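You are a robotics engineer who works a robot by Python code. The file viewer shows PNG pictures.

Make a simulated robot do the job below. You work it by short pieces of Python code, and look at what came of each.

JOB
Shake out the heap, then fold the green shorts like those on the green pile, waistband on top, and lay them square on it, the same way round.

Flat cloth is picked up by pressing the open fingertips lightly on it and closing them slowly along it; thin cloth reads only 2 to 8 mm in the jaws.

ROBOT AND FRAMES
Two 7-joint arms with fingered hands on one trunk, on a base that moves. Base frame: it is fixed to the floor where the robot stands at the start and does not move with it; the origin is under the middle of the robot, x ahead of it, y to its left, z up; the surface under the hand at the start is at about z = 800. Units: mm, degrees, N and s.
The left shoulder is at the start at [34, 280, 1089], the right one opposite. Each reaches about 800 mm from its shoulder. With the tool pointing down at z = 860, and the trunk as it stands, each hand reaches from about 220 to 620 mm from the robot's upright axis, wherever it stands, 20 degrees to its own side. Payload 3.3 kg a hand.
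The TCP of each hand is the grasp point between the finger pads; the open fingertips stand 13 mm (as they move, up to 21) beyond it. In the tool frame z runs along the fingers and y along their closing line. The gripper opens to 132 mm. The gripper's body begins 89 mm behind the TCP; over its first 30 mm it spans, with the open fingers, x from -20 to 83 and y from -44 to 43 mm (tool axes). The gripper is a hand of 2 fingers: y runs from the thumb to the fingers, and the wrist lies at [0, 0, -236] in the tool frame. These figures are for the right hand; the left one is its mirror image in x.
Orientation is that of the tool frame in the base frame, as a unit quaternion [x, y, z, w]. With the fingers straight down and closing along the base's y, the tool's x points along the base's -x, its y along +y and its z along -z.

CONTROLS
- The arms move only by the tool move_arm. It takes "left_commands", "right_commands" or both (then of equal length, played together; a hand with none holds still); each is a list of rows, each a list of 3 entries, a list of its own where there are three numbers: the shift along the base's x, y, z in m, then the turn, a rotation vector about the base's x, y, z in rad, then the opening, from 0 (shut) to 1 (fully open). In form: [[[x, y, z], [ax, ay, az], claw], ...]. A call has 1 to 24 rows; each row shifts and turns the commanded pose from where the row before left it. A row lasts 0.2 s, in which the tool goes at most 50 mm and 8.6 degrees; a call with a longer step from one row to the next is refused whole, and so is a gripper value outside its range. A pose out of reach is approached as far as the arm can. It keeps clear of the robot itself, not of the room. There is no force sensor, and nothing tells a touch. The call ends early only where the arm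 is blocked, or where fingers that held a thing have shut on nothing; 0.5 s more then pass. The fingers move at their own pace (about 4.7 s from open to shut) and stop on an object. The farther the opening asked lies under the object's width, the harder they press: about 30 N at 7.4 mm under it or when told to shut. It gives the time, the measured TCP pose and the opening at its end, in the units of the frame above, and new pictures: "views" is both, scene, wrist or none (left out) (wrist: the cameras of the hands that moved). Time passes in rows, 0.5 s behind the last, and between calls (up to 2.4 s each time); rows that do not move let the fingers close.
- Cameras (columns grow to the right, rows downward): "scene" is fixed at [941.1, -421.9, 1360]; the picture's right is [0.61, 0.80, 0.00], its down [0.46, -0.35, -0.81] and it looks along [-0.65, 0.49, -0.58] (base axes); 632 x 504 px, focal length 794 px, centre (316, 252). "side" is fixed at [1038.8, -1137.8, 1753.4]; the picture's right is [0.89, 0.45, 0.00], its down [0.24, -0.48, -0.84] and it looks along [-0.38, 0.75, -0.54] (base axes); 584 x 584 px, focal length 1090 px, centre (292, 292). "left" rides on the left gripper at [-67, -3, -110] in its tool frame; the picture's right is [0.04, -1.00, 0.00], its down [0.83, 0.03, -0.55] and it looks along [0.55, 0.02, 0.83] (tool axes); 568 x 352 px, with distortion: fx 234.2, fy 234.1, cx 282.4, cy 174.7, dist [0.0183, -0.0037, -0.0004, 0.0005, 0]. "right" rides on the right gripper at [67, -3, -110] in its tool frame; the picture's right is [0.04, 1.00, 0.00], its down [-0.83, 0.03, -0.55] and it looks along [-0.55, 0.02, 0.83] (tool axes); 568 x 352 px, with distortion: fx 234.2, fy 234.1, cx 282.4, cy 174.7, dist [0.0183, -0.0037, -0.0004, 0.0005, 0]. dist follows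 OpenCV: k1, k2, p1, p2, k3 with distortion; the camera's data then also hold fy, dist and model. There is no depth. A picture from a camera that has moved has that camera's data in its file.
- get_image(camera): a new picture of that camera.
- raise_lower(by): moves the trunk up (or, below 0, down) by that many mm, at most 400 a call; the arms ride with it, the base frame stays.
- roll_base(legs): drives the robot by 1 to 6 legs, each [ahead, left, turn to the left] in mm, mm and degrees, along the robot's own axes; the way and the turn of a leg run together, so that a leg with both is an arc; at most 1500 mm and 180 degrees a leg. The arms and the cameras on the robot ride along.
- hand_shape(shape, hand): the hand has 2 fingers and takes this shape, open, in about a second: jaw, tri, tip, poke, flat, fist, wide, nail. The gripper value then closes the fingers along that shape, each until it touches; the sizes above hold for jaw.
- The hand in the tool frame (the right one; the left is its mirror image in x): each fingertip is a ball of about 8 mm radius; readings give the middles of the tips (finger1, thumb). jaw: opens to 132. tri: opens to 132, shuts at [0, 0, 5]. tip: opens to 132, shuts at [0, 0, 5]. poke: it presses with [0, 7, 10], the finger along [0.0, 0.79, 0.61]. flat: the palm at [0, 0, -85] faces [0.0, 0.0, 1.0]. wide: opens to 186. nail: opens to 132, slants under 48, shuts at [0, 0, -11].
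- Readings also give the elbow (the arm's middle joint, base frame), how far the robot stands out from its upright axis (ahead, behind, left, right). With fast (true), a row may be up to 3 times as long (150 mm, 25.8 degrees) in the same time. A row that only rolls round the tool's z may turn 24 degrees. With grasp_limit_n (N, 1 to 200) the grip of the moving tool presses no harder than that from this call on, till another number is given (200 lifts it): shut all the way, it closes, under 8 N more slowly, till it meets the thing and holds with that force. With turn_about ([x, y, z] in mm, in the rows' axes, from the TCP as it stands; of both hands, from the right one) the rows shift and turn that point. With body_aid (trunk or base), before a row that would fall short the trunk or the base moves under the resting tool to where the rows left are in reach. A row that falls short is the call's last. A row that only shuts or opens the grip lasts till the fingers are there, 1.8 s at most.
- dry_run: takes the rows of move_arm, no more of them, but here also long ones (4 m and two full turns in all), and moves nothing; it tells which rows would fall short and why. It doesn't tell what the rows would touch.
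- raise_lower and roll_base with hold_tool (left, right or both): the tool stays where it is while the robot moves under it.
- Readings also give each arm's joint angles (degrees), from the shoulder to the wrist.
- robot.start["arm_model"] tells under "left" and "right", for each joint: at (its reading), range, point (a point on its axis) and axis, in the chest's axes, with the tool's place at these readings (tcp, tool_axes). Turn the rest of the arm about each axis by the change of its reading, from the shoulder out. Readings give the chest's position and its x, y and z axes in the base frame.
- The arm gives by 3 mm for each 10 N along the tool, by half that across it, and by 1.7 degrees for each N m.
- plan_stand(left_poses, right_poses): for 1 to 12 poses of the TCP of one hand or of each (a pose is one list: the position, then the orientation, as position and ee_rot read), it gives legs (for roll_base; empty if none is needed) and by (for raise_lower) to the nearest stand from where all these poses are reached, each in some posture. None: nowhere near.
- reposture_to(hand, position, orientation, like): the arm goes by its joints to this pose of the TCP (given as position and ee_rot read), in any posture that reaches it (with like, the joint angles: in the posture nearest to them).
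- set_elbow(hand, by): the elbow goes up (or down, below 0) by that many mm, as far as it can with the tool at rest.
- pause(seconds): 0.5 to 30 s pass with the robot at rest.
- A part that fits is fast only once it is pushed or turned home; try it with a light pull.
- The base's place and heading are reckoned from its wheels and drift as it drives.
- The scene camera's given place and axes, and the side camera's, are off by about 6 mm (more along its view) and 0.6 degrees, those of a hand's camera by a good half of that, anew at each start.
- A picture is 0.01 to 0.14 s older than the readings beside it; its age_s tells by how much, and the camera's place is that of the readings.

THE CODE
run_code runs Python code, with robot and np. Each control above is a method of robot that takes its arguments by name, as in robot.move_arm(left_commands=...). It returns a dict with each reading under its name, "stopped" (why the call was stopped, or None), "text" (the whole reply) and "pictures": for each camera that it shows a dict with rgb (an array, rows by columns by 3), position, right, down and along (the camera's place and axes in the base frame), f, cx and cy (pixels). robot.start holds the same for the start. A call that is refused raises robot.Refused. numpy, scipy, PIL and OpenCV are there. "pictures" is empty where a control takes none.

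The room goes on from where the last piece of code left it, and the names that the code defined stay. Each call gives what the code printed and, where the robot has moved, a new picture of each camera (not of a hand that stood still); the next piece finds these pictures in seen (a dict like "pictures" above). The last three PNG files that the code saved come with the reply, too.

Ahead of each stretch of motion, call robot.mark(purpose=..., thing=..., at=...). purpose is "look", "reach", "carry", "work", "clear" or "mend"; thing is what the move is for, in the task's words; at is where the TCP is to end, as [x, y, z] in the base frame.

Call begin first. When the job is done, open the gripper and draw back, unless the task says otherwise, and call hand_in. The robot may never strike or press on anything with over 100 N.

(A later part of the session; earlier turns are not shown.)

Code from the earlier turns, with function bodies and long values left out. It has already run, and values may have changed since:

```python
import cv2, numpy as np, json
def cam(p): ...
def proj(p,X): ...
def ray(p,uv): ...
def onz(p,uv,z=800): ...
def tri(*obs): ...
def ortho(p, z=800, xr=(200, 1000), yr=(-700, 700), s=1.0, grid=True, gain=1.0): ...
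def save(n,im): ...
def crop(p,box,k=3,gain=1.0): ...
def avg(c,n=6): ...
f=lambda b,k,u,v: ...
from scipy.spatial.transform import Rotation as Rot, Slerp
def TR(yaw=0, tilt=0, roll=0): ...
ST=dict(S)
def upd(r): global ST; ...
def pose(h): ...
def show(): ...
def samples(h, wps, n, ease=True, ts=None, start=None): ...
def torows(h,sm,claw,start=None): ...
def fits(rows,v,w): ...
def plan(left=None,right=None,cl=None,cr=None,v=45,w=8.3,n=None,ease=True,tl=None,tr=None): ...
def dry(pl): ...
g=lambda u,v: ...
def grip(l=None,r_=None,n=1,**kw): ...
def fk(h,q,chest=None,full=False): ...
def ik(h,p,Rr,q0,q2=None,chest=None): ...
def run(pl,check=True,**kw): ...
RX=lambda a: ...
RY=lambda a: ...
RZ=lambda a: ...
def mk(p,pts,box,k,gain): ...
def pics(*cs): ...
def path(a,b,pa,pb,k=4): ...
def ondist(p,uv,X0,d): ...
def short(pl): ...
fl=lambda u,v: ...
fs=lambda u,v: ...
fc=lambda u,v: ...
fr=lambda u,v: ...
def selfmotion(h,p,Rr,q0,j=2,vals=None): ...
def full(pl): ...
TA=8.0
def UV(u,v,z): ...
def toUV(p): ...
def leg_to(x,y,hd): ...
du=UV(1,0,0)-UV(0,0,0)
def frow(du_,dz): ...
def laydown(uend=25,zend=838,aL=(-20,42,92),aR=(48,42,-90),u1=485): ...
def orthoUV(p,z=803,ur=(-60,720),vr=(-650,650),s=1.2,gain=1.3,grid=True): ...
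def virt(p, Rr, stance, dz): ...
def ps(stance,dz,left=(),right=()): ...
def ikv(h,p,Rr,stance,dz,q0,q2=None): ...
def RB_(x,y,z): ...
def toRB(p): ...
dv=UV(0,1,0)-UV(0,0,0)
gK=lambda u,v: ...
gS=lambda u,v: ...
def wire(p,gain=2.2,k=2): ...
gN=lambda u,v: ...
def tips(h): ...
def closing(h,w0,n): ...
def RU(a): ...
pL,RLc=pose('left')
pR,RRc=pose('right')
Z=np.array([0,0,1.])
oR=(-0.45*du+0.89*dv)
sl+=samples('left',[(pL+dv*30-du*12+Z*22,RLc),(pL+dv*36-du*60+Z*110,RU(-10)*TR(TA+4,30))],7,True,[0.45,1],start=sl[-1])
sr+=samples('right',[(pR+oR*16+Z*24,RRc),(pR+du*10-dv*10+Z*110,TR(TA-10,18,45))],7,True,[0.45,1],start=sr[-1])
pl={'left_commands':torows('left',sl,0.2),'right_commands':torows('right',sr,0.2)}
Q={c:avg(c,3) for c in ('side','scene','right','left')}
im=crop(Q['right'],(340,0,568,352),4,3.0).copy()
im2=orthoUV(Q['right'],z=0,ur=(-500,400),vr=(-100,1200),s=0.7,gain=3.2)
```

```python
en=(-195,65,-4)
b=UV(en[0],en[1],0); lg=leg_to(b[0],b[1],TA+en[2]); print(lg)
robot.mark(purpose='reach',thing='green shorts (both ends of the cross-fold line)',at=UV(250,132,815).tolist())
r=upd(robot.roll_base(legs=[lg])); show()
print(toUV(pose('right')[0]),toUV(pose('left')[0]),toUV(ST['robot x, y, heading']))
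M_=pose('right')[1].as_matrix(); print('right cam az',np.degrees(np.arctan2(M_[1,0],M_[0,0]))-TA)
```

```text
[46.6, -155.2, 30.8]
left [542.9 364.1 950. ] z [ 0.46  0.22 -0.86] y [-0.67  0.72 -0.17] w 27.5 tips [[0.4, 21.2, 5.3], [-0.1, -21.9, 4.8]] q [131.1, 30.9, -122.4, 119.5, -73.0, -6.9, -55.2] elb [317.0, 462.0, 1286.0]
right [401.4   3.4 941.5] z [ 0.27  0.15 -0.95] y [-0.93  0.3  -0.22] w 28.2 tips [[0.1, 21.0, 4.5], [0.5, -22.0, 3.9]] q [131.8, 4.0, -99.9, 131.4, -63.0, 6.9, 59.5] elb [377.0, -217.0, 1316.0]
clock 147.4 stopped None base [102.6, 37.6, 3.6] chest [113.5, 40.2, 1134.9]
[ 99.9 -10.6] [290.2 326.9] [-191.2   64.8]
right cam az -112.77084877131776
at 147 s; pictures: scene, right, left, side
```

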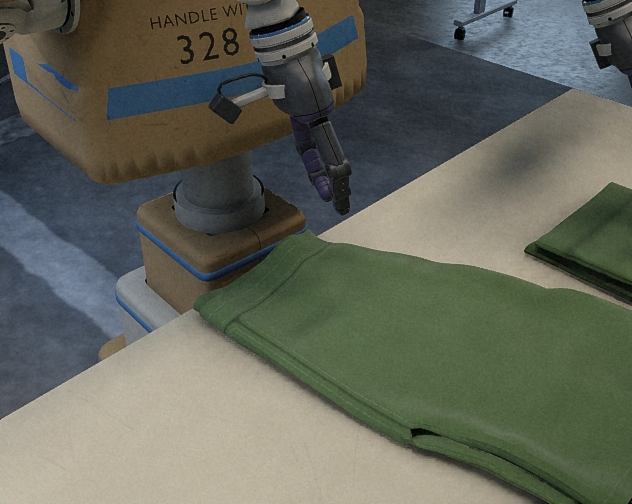

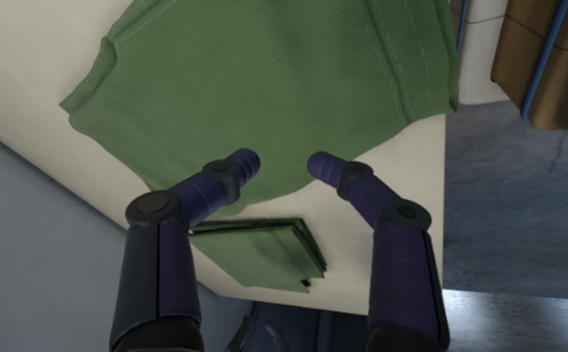

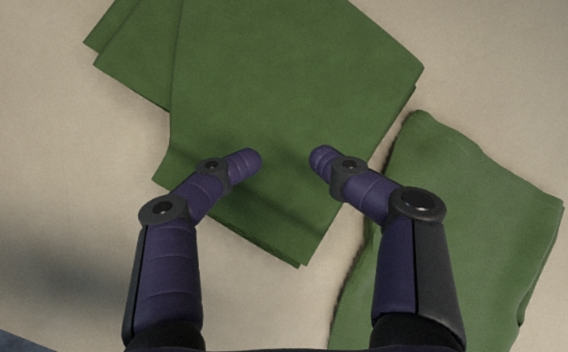

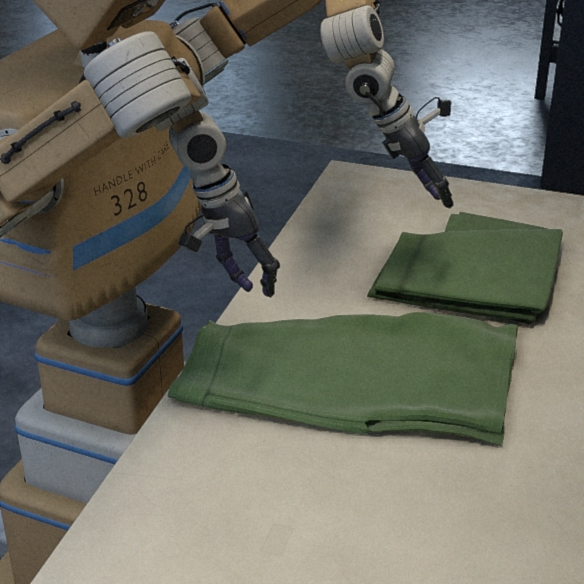

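```python
def RAx(a,yaw): return Rot.from_rotvec(RZ(TA+yaw).apply([1,0,0])*np.radians(a))
RLm=RAx(-3,8)*TR(TA+8,25); RRm=RAx(3,6)*TR(TA+6,25,180)
tL=UV(254,132,811.5); tR=UV(276,-86,811)
GL=tL-5*RLm.as_matrix()[:,2]; GR=tR-5*RRm.as_matrix()[:,2]
wl=[(UV(265,200,915),TR(TA+18,27)),(GL+Z*36,RLm)]
wr=[(UV(190,-60,925),TR(TA+13,21,112)),(GR+Z*36,RRm)]
pl=plan(left=wl,right=wr,cl=62/132,cr=50/132,v=40,w=8.5)
print(len(pl['left_commands']),full(pl))
r=run(pl); show()
W={c:avg(c,3) for c in ('left','right')}
def tipview(p,h,cu,cv_,z=811,half=80,s=5):
    im=orthoUV(p,z=z,ur=(cu-half,cu+half),vr=(cv_-half,cv_+half),s=s,gain=1.9)
    for t in tips(h):
        u,v=toUV(t); cv2.circle(im,(int((cv_+half-v)*s),int((cu+half-u)*s)),8*s,(255,0,0),1)
    return im
save('a.png',np.hstack([tipview(W['left'],'left',260,140),tipview(W['right'],'right',280,-90)]))
for h in ('left','right'): print(h,[(toUV(t),t[2].round(1)) for t in tips(h)])
```

```text
17 every row is in reach
left [532.5 165.9 851.8] z [ 0.42  0.08 -0.91] y [-0.28  0.96 -0.05] w 61.5 tips [[0.3, 38.9, 4.7], [-0.6, -39.5, 4.9]] q [115.2, 0.1, -119.1, 105.8, -65.2, -9.5, -63.1] elb [386.0, 313.0, 1235.0]
right [585.7 -47.6 851.8] z [ 0.4   0.15 -0.91] y [ 0.24 -0.97 -0.05] w 51.5 tips [[-0.4, 32.8, 5.3], [0.4, -34.1, 4.0]] q [116.8, 11.4, -126.5, 104.1, -47.2, -8.3, -99.2] elb [421.0, -257.0, 1239.0]
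clock 151.9 stopped None base [102.5, 37.7, 3.5] chest [114.4, 38.5, 1135.7]
left [(array([248.5, 170.6]), np.float64(845.5)), (array([260.6,  93.2]), np.float64(849.5))]
right [(array([ 280.5, -118.9]), np.float64(845.1)), (array([273.8, -52.5]), np.float64(850.2))]
at 152 s; pictures: scene, right, left, side, a.png
```

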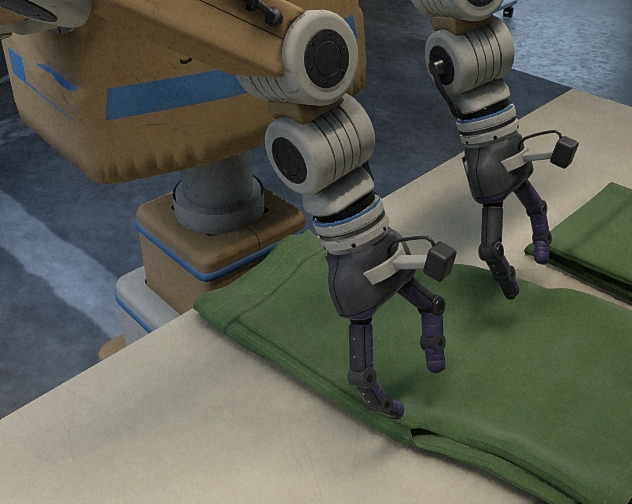

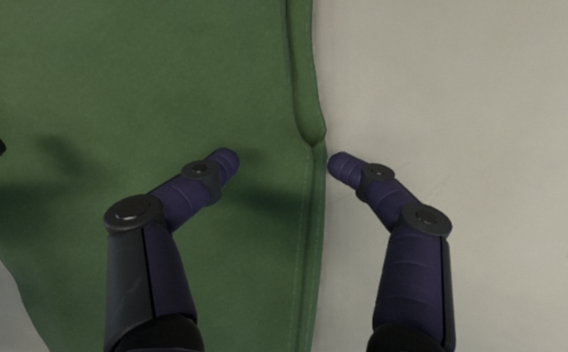

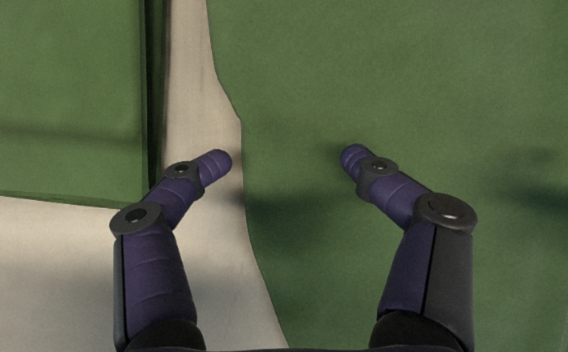

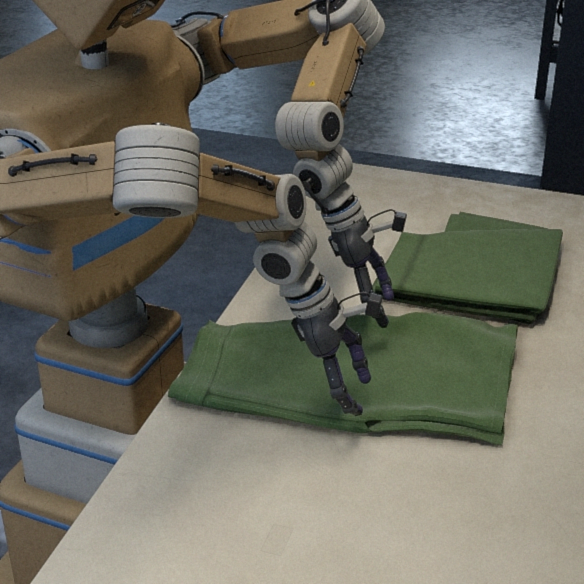

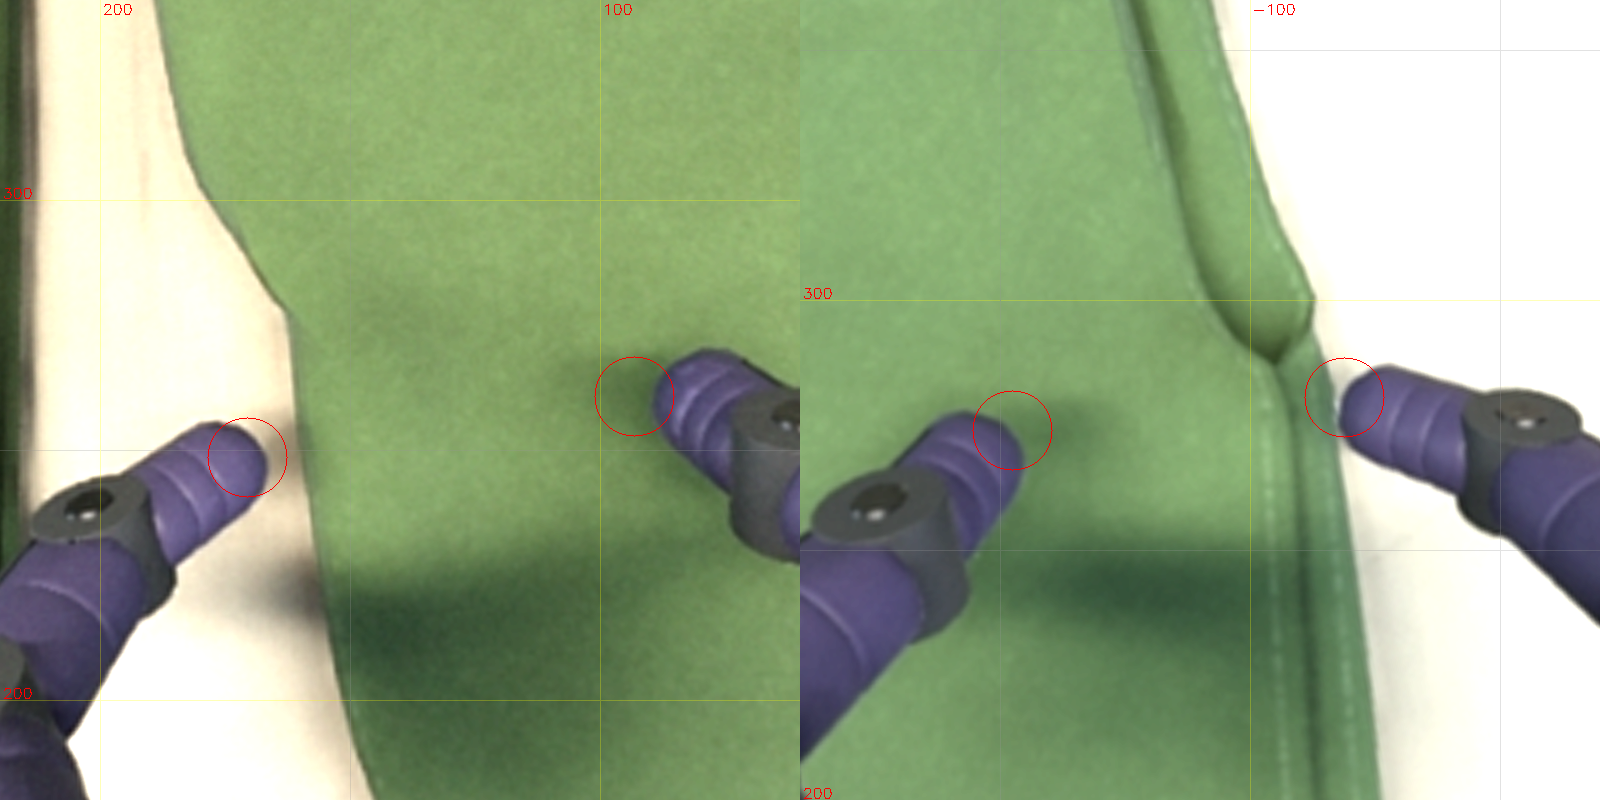

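```python
GR2=GR-9*dv-3*du+Z*0.5
pl=plan(left=[(GL,RLm)],right=[(GR2+Z*18,RRm),(GR2,RRm)],cl=62/132,cr=50/132,v=12)
r=run(pl); show()
Wa=pics('left','right')
r=run({'left_commands':closing('left',62,11),'right_commands':closing('right',50,11)}); show()
Wb=pics('left','right')
save('a.png',np.vstack([np.hstack([crop(X['left'],(164,60,404,280),3,1.9),crop(X['right'],(164,60,404,280),3,1.9)]) for X in (Wa,Wb)]))
```

```text
left [532.2 165.5 816.8] z [ 0.42  0.07 -0.9 ] y [-0.27  0.96 -0.05] w 61.8 tips [[0.3, 38.9, 4.7], [-0.6, -39.5, 4.9]] q [110.3, -1.0, -122.0, 104.2, -62.9, -14.6, -63.8] elb [394.1, 309.0, 1209.0]
right [582.3 -56.8 816.3] z [ 0.4   0.15 -0.91] y [ 0.24 -0.97 -0.05] w 51.5 tips [[-0.4, 32.8, 5.3], [0.4, -34.1, 4.0]] q [110.3, 13.5, -125.7, 103.7, -47.5, -14.1, -102.3] elb [430.0, -267.0, 1207.0]
clock 153.3 stopped None base [102.5, 37.7, 3.5] chest [114.3, 38.3, 1134.9]
left [532.1 164.3 816.7] z [ 0.42  0.07 -0.9 ] y [-0.27  0.96 -0.06] w 11.0 tips [[0.5, 4.1, 1.4], [0.3, -11.8, 3.8]] q [110.3, -1.0, -121.9, 104.2, -62.8, -14.6, -63.8] elb [394.1, 309.0, 1209.0]
right [581.8 -56.2 816.3] z [ 0.39  0.15 -0.91] y [ 0.24 -0.97 -0.06] w 12.2 tips [[0.6, 4.5, 0.8], [-0.4, -12.6, 3.1]] q [110.3, 13.6, -125.6, 103.8, -47.4, -14.2, -102.3] elb [430.0, -268.0, 1207.0]
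clock 158.4 stopped None base [102.5, 37.7, 3.5] chest [114.4, 38.4, 1134.9]
at 158 s; pictures: scene, right, left, side, a.png
```

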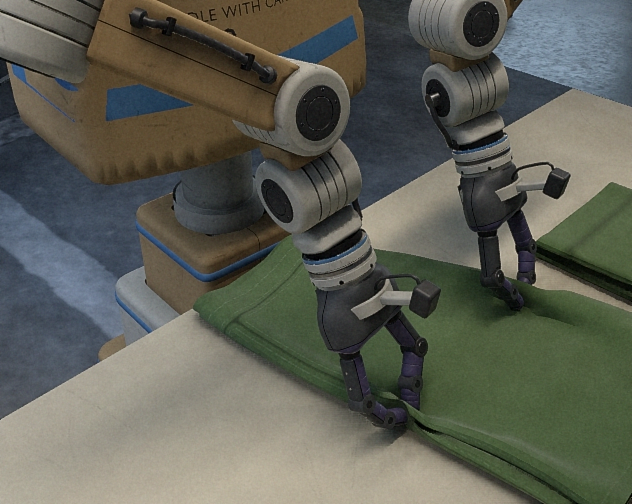

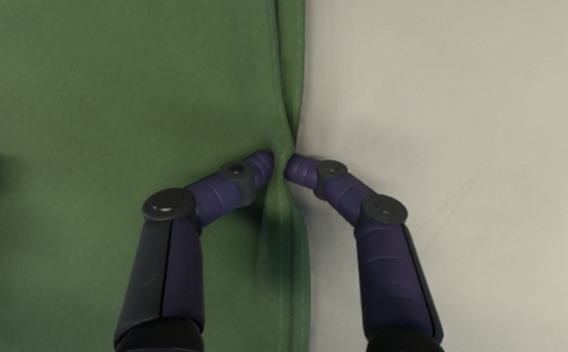

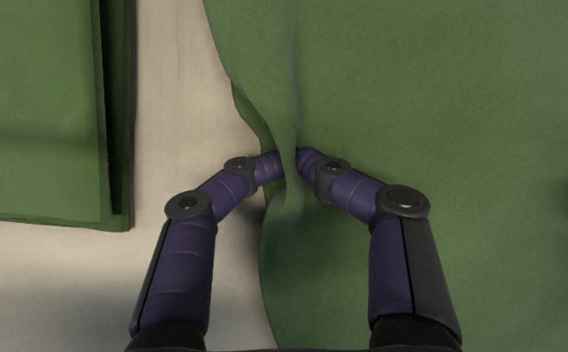

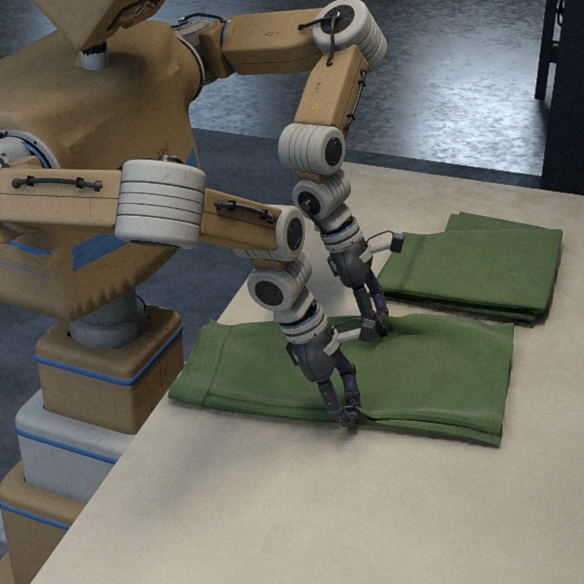

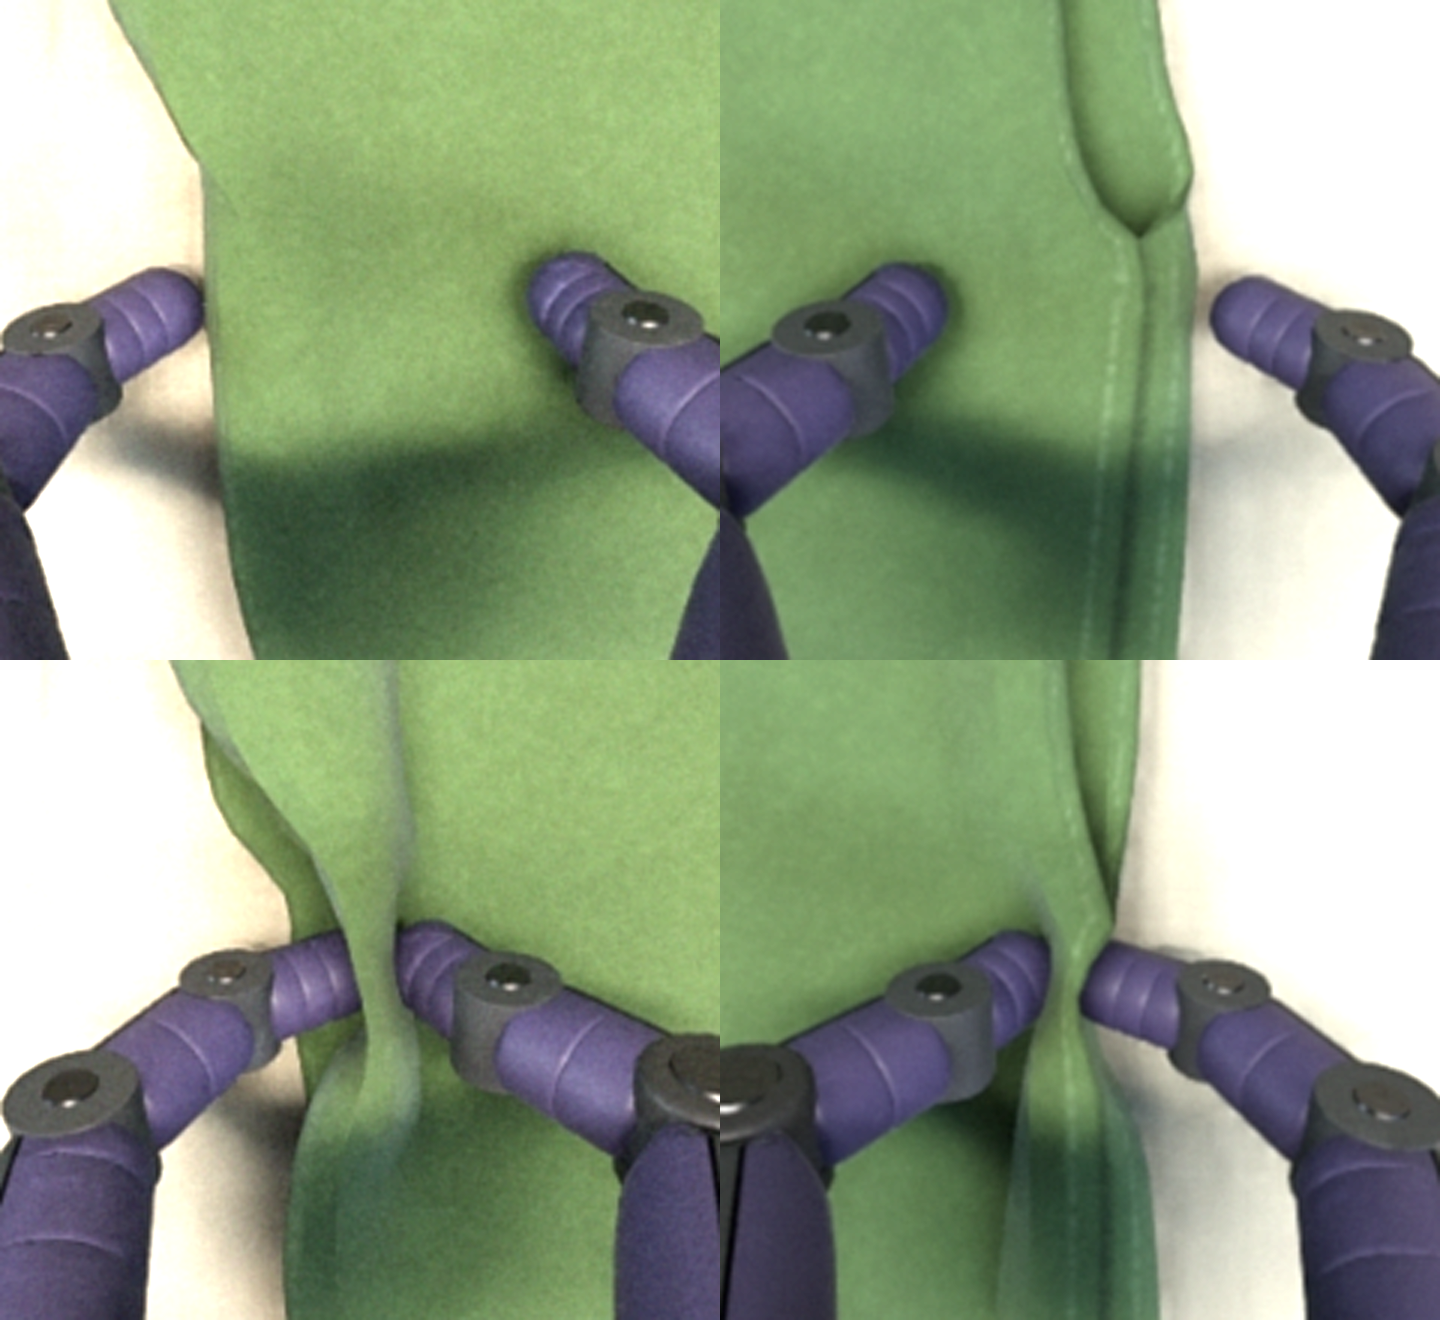

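```python
robot.mark(purpose='mend',thing='green shorts (left grip missed the lower half)',at=(GL-6*dv-4*Z).tolist())
GL2=GL-6*dv+0.8*du-4*Z
sl=[(GL+Z*min(9,3*(i+1))-dv*min(6,0.6*i),RLm) for i in range(12)]+[(GL2+Z*z,RLm) for z in (9,5,2,0)]
r=run({'left_commands':torows('left',sl,74/132)}); show(); print('cmd',GL2.round(1),[(toUV(t),t[2].round(1)) for t in tips('left')])
Wa=pics('left'); save('a.png',crop(Wa['left'],(144,60,424,280),4,1.9))
```

```text
left [534.2 160.6 815.9] z [ 0.42  0.08 -0.9 ] y [-0.28  0.96 -0.04] w 73.8 tips [[0.3, 44.9, 3.7], [0.3, -46.7, 4.7]] q [109.8, -2.6, -121.8, 101.8, -63.7, -13.3, -64.1] elb [394.0, 301.0, 1207.0]
right [581.8 -57.  816.4] z [ 0.39  0.15 -0.91] y [ 0.24 -0.97 -0.05] w 12.0 tips [[0.2, 6.5, 1.0], [-0.1, -10.5, 2.8]] q [110.2, 13.6, -125.7, 103.7, -47.5, -14.2, -102.4] elb [430.0, -268.0, 1207.0]
clock 161.8 stopped None base [102.5, 37.7, 3.5] chest [113.8, 38.2, 1135.1]
cmd [533.7 159.9 812. ] [(array([248.3, 171. ]), np.float64(810.6)), (array([261.6,  80.5]), np.float64(813.4))]
at 162 s; pictures: scene, left, side, a.png
```

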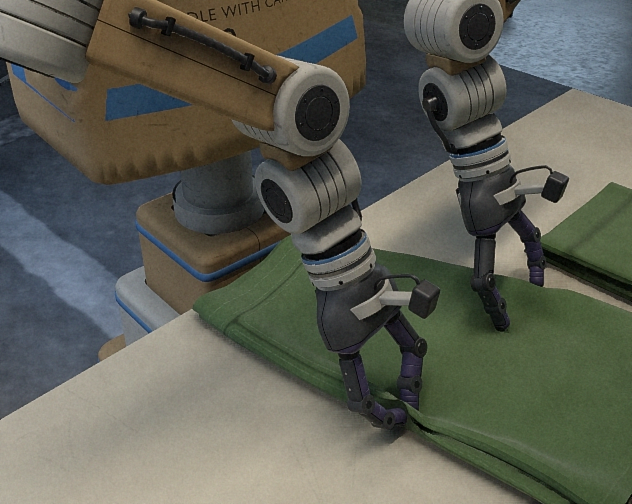

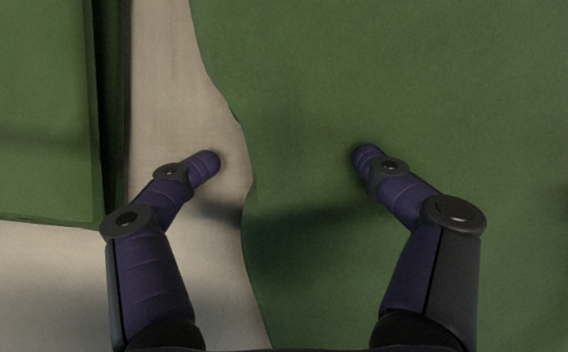

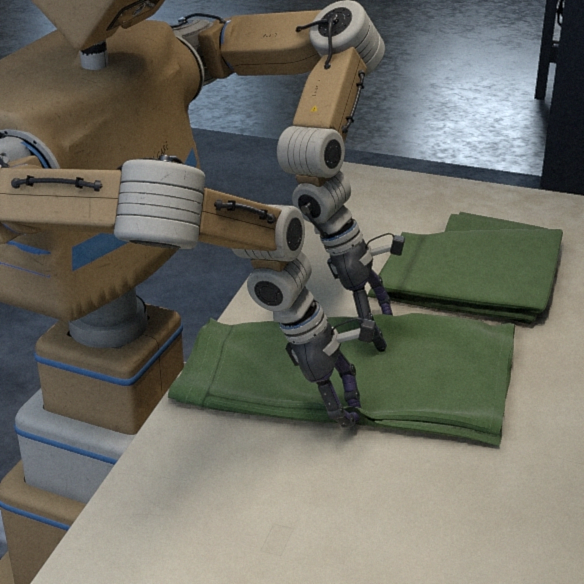

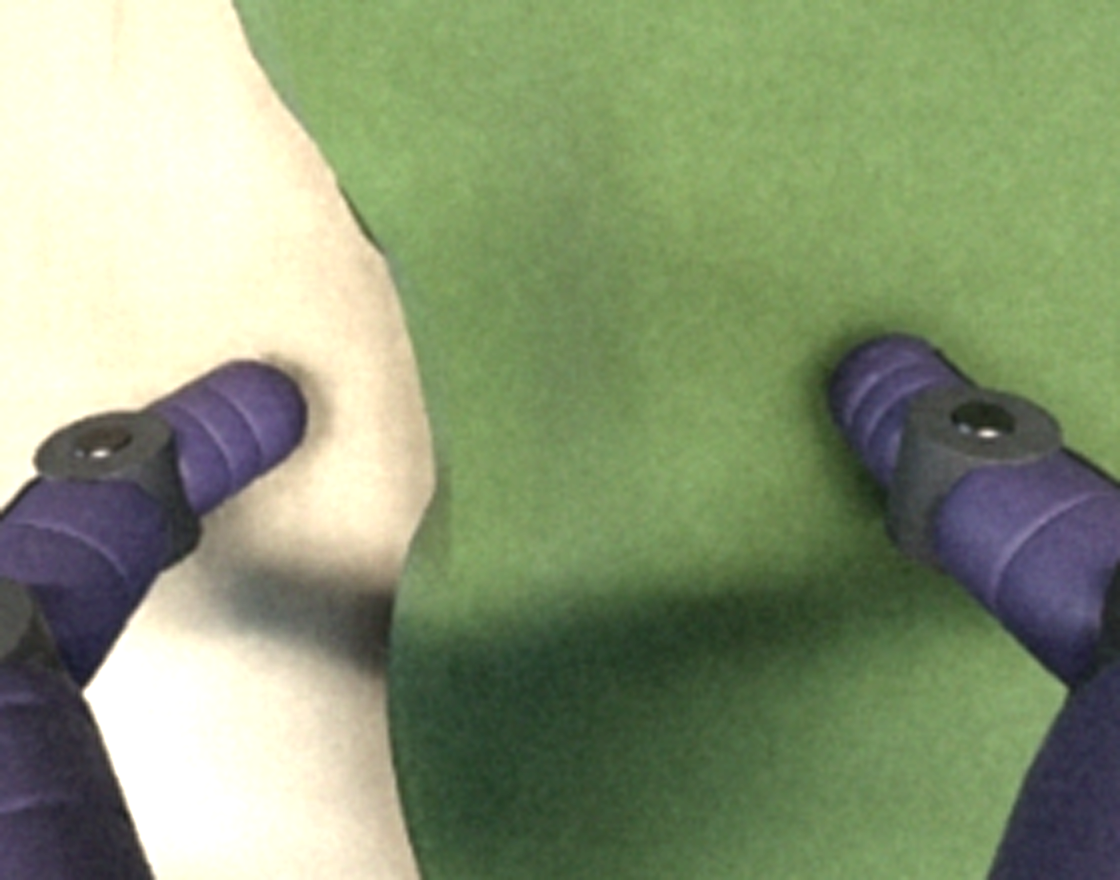

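```python
rows=closing('left',74,14)
for i,rw in enumerate(rows):
    d=(-dv*1.25 if i<4 else 0*dv)+(Z*0.5 if 10<=i<14 else 0*Z)
    rows[i]=[(d/1000).tolist(),[0,0,0],rw[2]]
r=run({'left_commands':rows},check=False); show()
Wb=pics('left'); save('a.png',crop(Wb['left'],(144,60,424,280),4,1.9))
```

```text
left [535.  153.7 814.8] z [ 0.42  0.07 -0.91] y [-0.28  0.96 -0.06] w 11.8 tips [[0.1, 4.8, 1.9], [0.3, -13.5, 3.6]] q [109.5, -2.8, -121.4, 101.2, -63.1, -13.4, -64.1] elb [395.0, 299.0, 1205.0]
right [581.9 -56.7 816.3] z [ 0.39  0.15 -0.91] y [ 0.24 -0.97 -0.06] w 12.0 tips [[0.2, 6.5, 1.0], [0.4, -11.4, 3.3]] q [110.3, 13.6, -125.7, 103.7, -47.4, -14.1, -102.4] elb [430.0, -268.0, 1207.0]
clock 166.5 stopped None base [102.5, 37.7, 3.5] chest [114.1, 38.0, 1134.9]
at 167 s; pictures: scene, left, side, a.png
```

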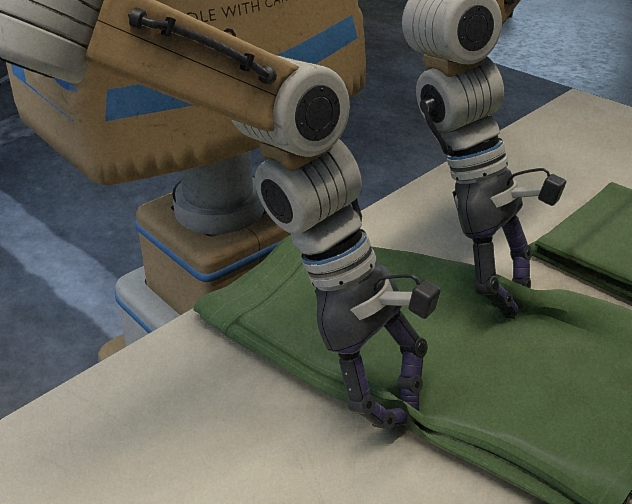

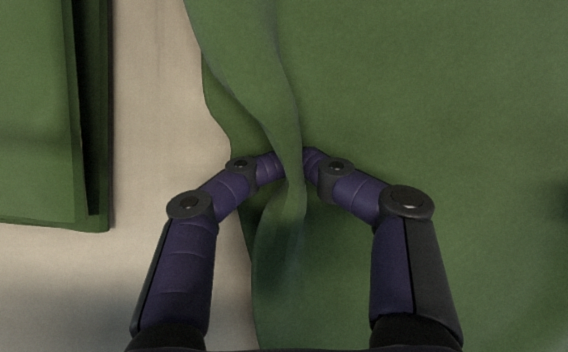

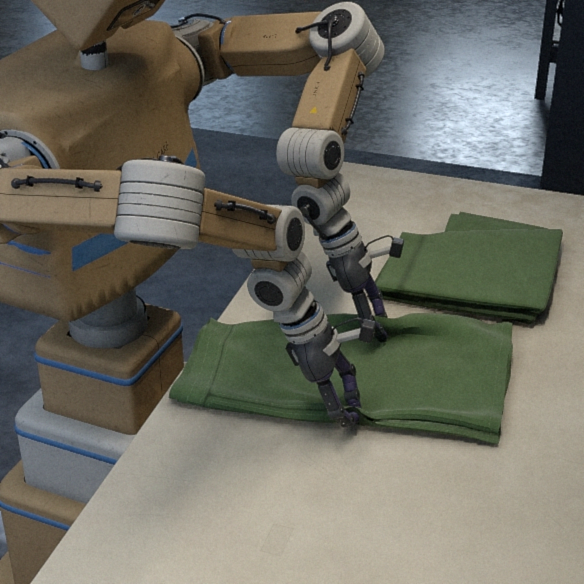

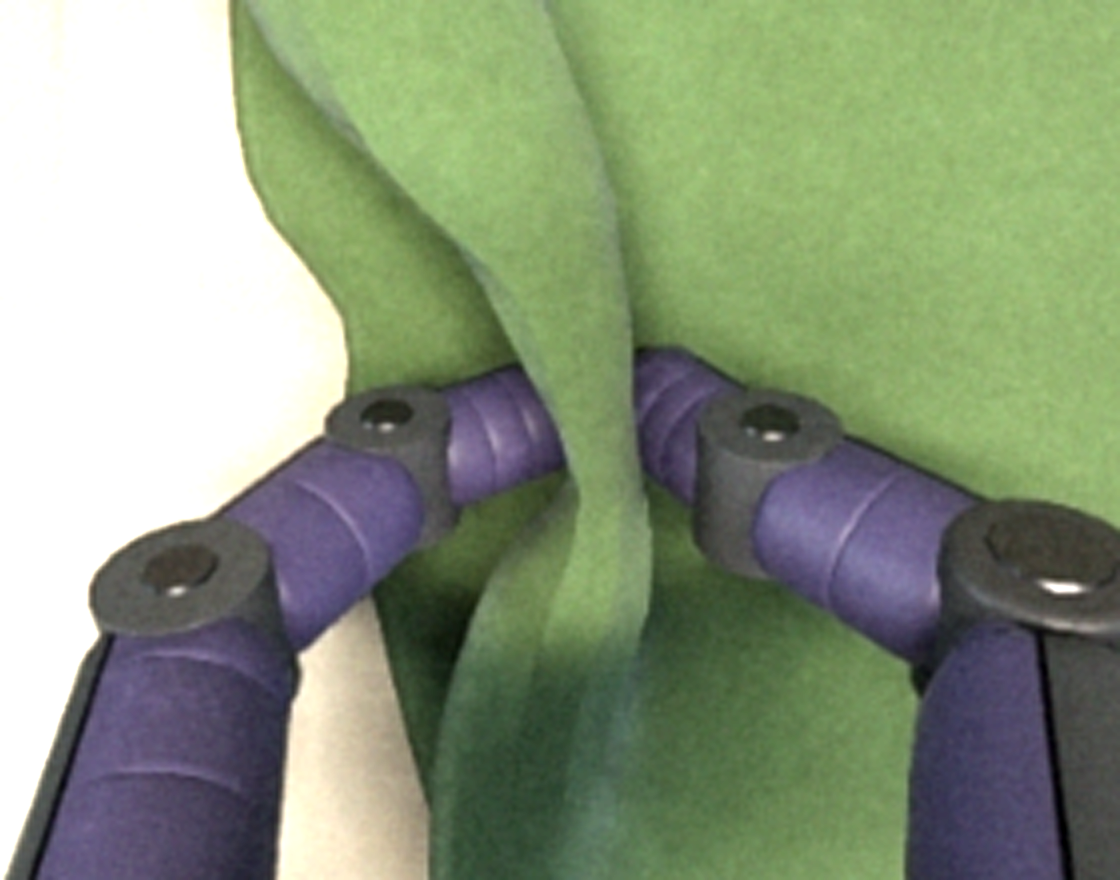

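```python
RLv=RAx(-1,8)*TR(TA+8,0)
tL3=UV(255,120,810.5); GL3=tL3-5*RLv.as_matrix()[:,2]
robot.mark(purpose='mend',thing='green shorts (left grip missed the lower half)',at=GL3.tolist())
p0,R0=pose('left')
sl=[(p0+Z*5,R0),(p0+Z*9,R0)]
sl+=samples('left',[(GL3+Z*11,RLv)],10,True,start=sl[-1])+[(GL3+Z*z,RLv) for z in (7,3,1)]
r=run({'left_commands':torows('left',sl,[0]+[78/132]*14)}); show(); print('cmd',(GL3+Z).round(1),[(toUV(t),t[2].round(1)) for t in tips('left')])
Wa={'left':avg('left',3)}; save('a.png',np.hstack([crop(Wa['left'],(144,60,424,280),3,1.9),cv2.resize(tipview(Wa['left'],'left',255,125,z=807),(660,660))]))
```

```text
left [537.1 156.6 816.2] z [ 0.01 -0.01 -1.  ] y [-0.27  0.96 -0.01] w 78.5 tips [[0.3, 47.1, 5.0], [0.2, -46.9, 3.6]] q [107.2, -1.9, -121.5, 74.3, -61.9, 22.0, -90.0] elb [397.0, 304.0, 1194.0]
right [581.9 -56.8 816.4] z [ 0.39  0.15 -0.91] y [ 0.24 -0.97 -0.05] w 12.0 tips [[0.2, 6.5, 1.0], [0.0, -11.1, 2.6]] q [110.3, 13.6, -125.7, 103.9, -47.5, -14.2, -102.3] elb [430.0, -268.0, 1207.0]
clock 169.8 stopped None base [102.5, 37.7, 3.5] chest [114.6, 38.5, 1134.9]
cmd [536.8 154.4 816.5] [(array([249. , 168.8]), np.float64(810.7)), (array([261.7,  75.7]), np.float64(813.1))]
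at 170 s; pictures: scene, left, side, a.png
```

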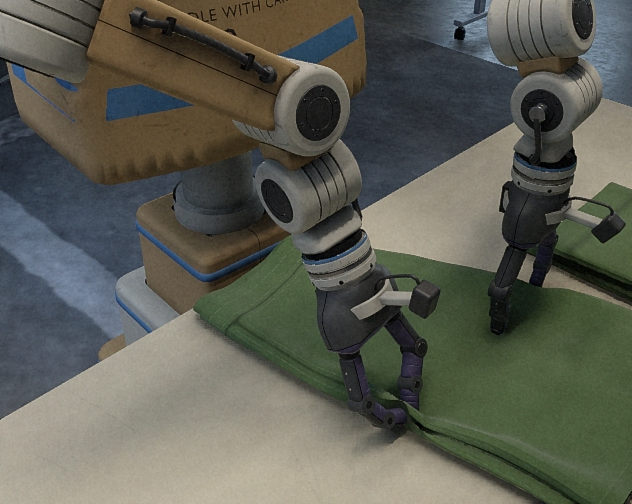

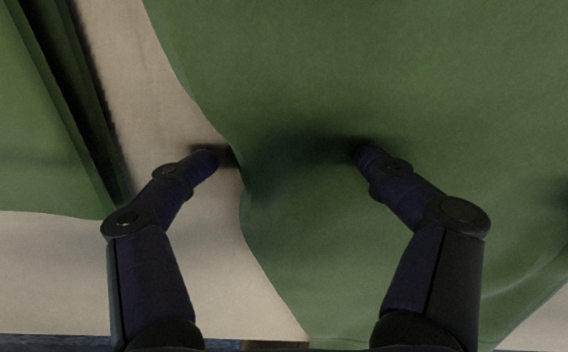

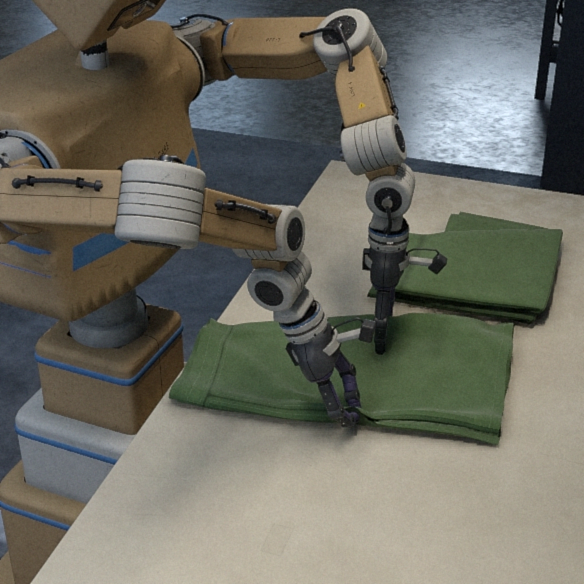

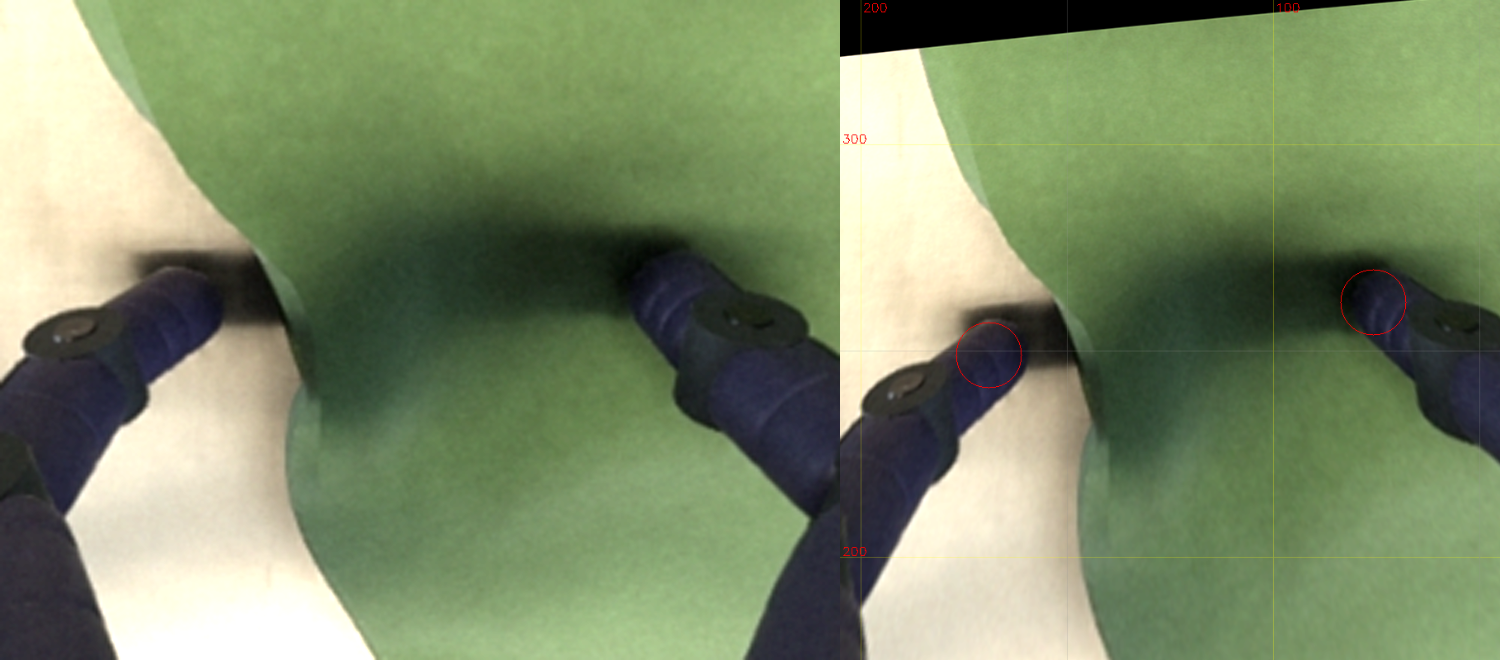

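```python
r=run({'left_commands':[[[0,0,-0.002],[0,0,0],78/132]]*2},check=False); show(); print([(toUV(t),t[2].round(1)) for t in tips('left')])
```

```text
left [537.2 156.3 815.1] z [ 0.   -0.02 -1.  ] y [-0.27  0.96 -0.02] w 78.0 tips [[0.3, 47.1, 5.0], [-0.4, -46.5, 6.0]] q [106.9, -1.5, -121.5, 74.1, -61.4, 22.0, -90.4] elb [398.0, 306.0, 1193.0]
right [581.8 -56.8 816.2] z [ 0.39  0.15 -0.91] y [ 0.24 -0.97 -0.05] w 12.0 tips [[0.2, 6.5, 1.0], [0.0, -11.1, 2.6]] q [110.2, 13.6, -125.7, 103.6, -47.4, -14.1, -102.4] elb [430.0, -268.0, 1207.0]
clock 170.6 stopped None base [102.5, 37.7, 3.5] chest [113.6, 38.4, 1135.0]
[(array([249. , 168.4]), np.float64(809.2)), (array([262.3,  75.8]), np.float64(810.0))]
at 171 s; pictures: scene, side
```

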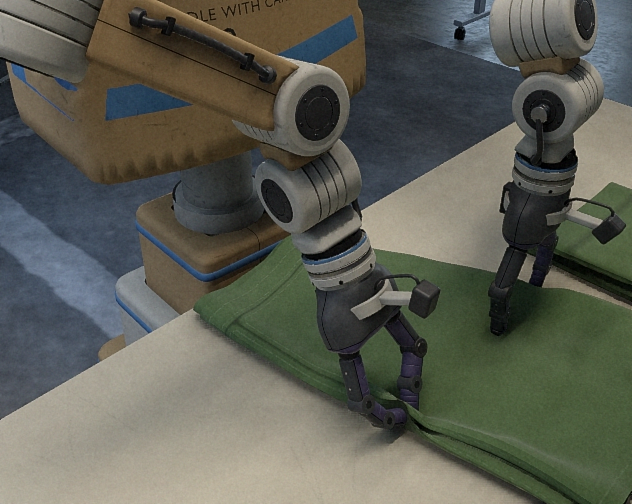

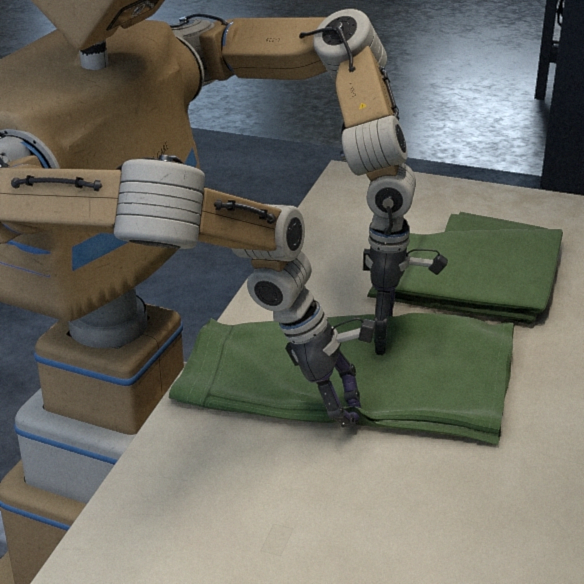

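```python
rows=[[[0,0,0],[0,0,0],float(w/132)] for w in np.linspace(78,30,13)[1:]]
r=run({'left_commands':rows},check=False); show(); print([(toUV(t),t[2].round(1)) for t in tips('left')])
Wa={'left':avg('left',3)}; save('a.png',crop(Wa['left'],(164,50,404,260),5,2.6))
```

```text
left [537.7 154.4 814.6] z [ 0.   -0.02 -1.  ] y [-0.27  0.96 -0.02] w 18.0 tips [[-0.2, 1.9, -0.1], [-0.3, -17.4, 1.2]] q [106.9, -1.9, -121.5, 73.8, -61.4, 22.1, -90.3] elb [398.0, 304.0, 1192.0]
right [581.6 -56.2 816.5] z [ 0.39  0.15 -0.91] y [ 0.24 -0.97 -0.06] w 12.0 tips [[0.2, 6.5, 1.0], [-0.2, -12.2, 2.6]] q [110.3, 13.6, -125.6, 103.8, -47.4, -14.2, -102.3] elb [430.0, -268.0, 1207.0]
clock 175.7 stopped None base [102.5, 37.7, 3.5] chest [114.1, 38.2, 1134.9]
[(array([255.8, 121.9]), np.float64(814.7)), (array([258.5, 102.7]), np.float64(813.7))]
at 176 s; pictures: scene, left, side, a.png
```

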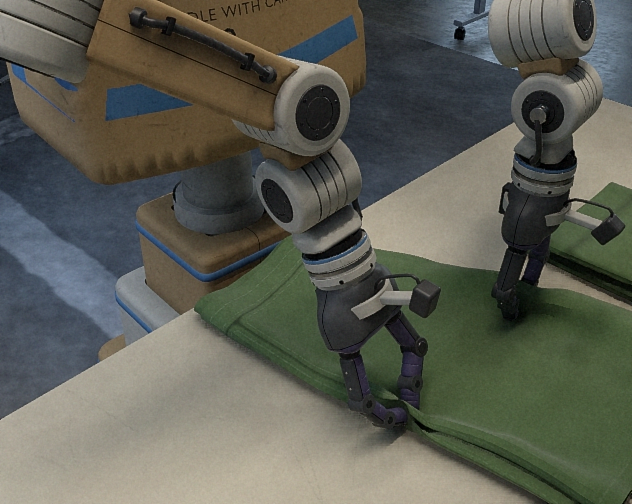

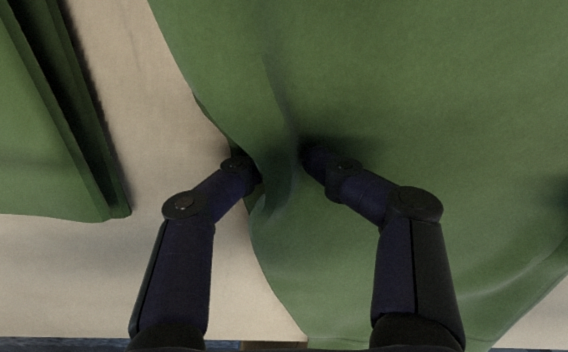

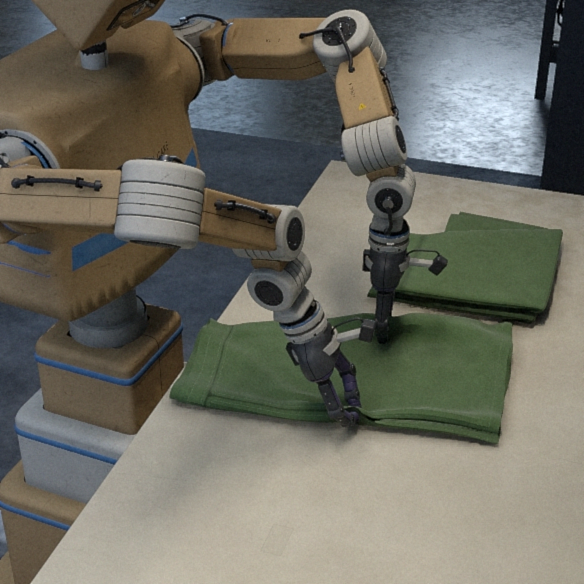

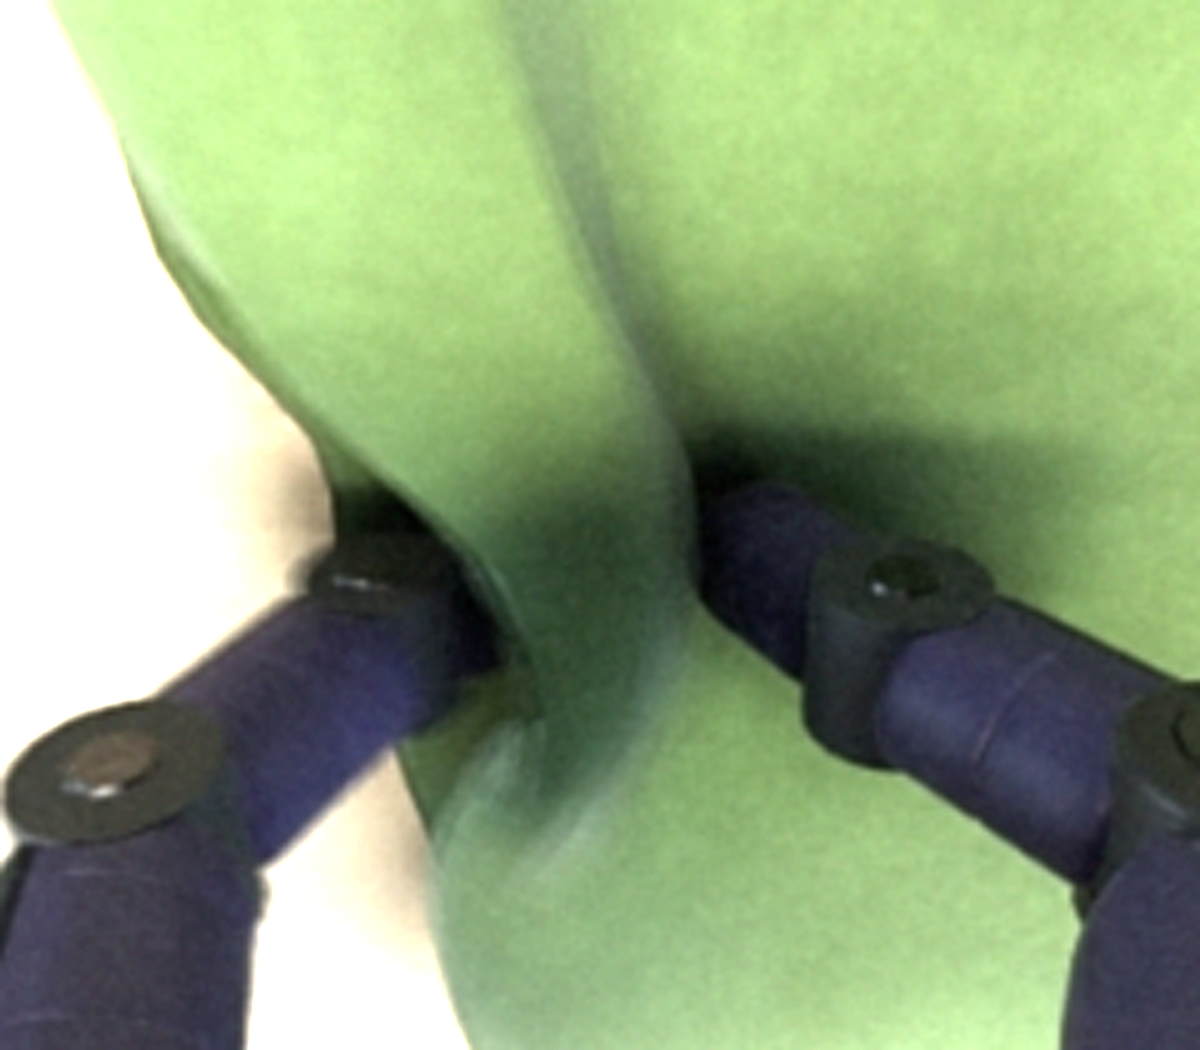

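```python
RLv=RAx(-0.6,8)*TR(TA+8,0)
GL4=UV(255,121,815.7)
p0,R0=pose('left')
pc=(np.array([*GL3[:2],812.5]),RAx(-1,8)*TR(TA+8,0))   # last commanded pose
sl=[(GL4+Z*3,RLv)]+[(GL4+Z*6,RLv)]*8+[(GL4+Z*z,RLv) for z in (4,2,0.7,0)]
r=run({'left_commands':torows('left',sl,70/132,start=pc)},check=False); show(); print('cmd',GL4.round(1),[(toUV(t),t[2].round(1)) for t in tips('left')])
Wa={'left':avg('left',3)}; save('a.png',crop(Wa['left'],(164,50,404,260),4,2.6))
```

```text
left [537.  156.6 816.1] z [ 0.01 -0.01 -1.  ] y [-0.27  0.96 -0.01] w 69.2 tips [[0.1, 43.3, 5.3], [0.3, -43.1, 4.3]] q [107.2, -1.9, -121.5, 74.1, -61.9, 22.2, -90.2] elb [397.0, 304.0, 1194.0]
right [581.9 -56.9 816.3] z [ 0.39  0.15 -0.91] y [ 0.24 -0.97 -0.05] w 12.0 tips [[0.2, 6.5, 1.0], [-0.6, -11.2, 3.1]] q [110.3, 13.6, -125.7, 103.8, -47.5, -14.2, -102.3] elb [430.0, -268.0, 1207.0]
clock 179.3 stopped None base [102.5, 37.7, 3.5] chest [114.3, 38.4, 1134.9]
cmd [536.7 155.3 815.7] [(array([249.6, 165.1]), np.float64(810.3)), (array([261. ,  79.4]), np.float64(812.3))]
at 179 s; pictures: scene, left, side, a.png
```

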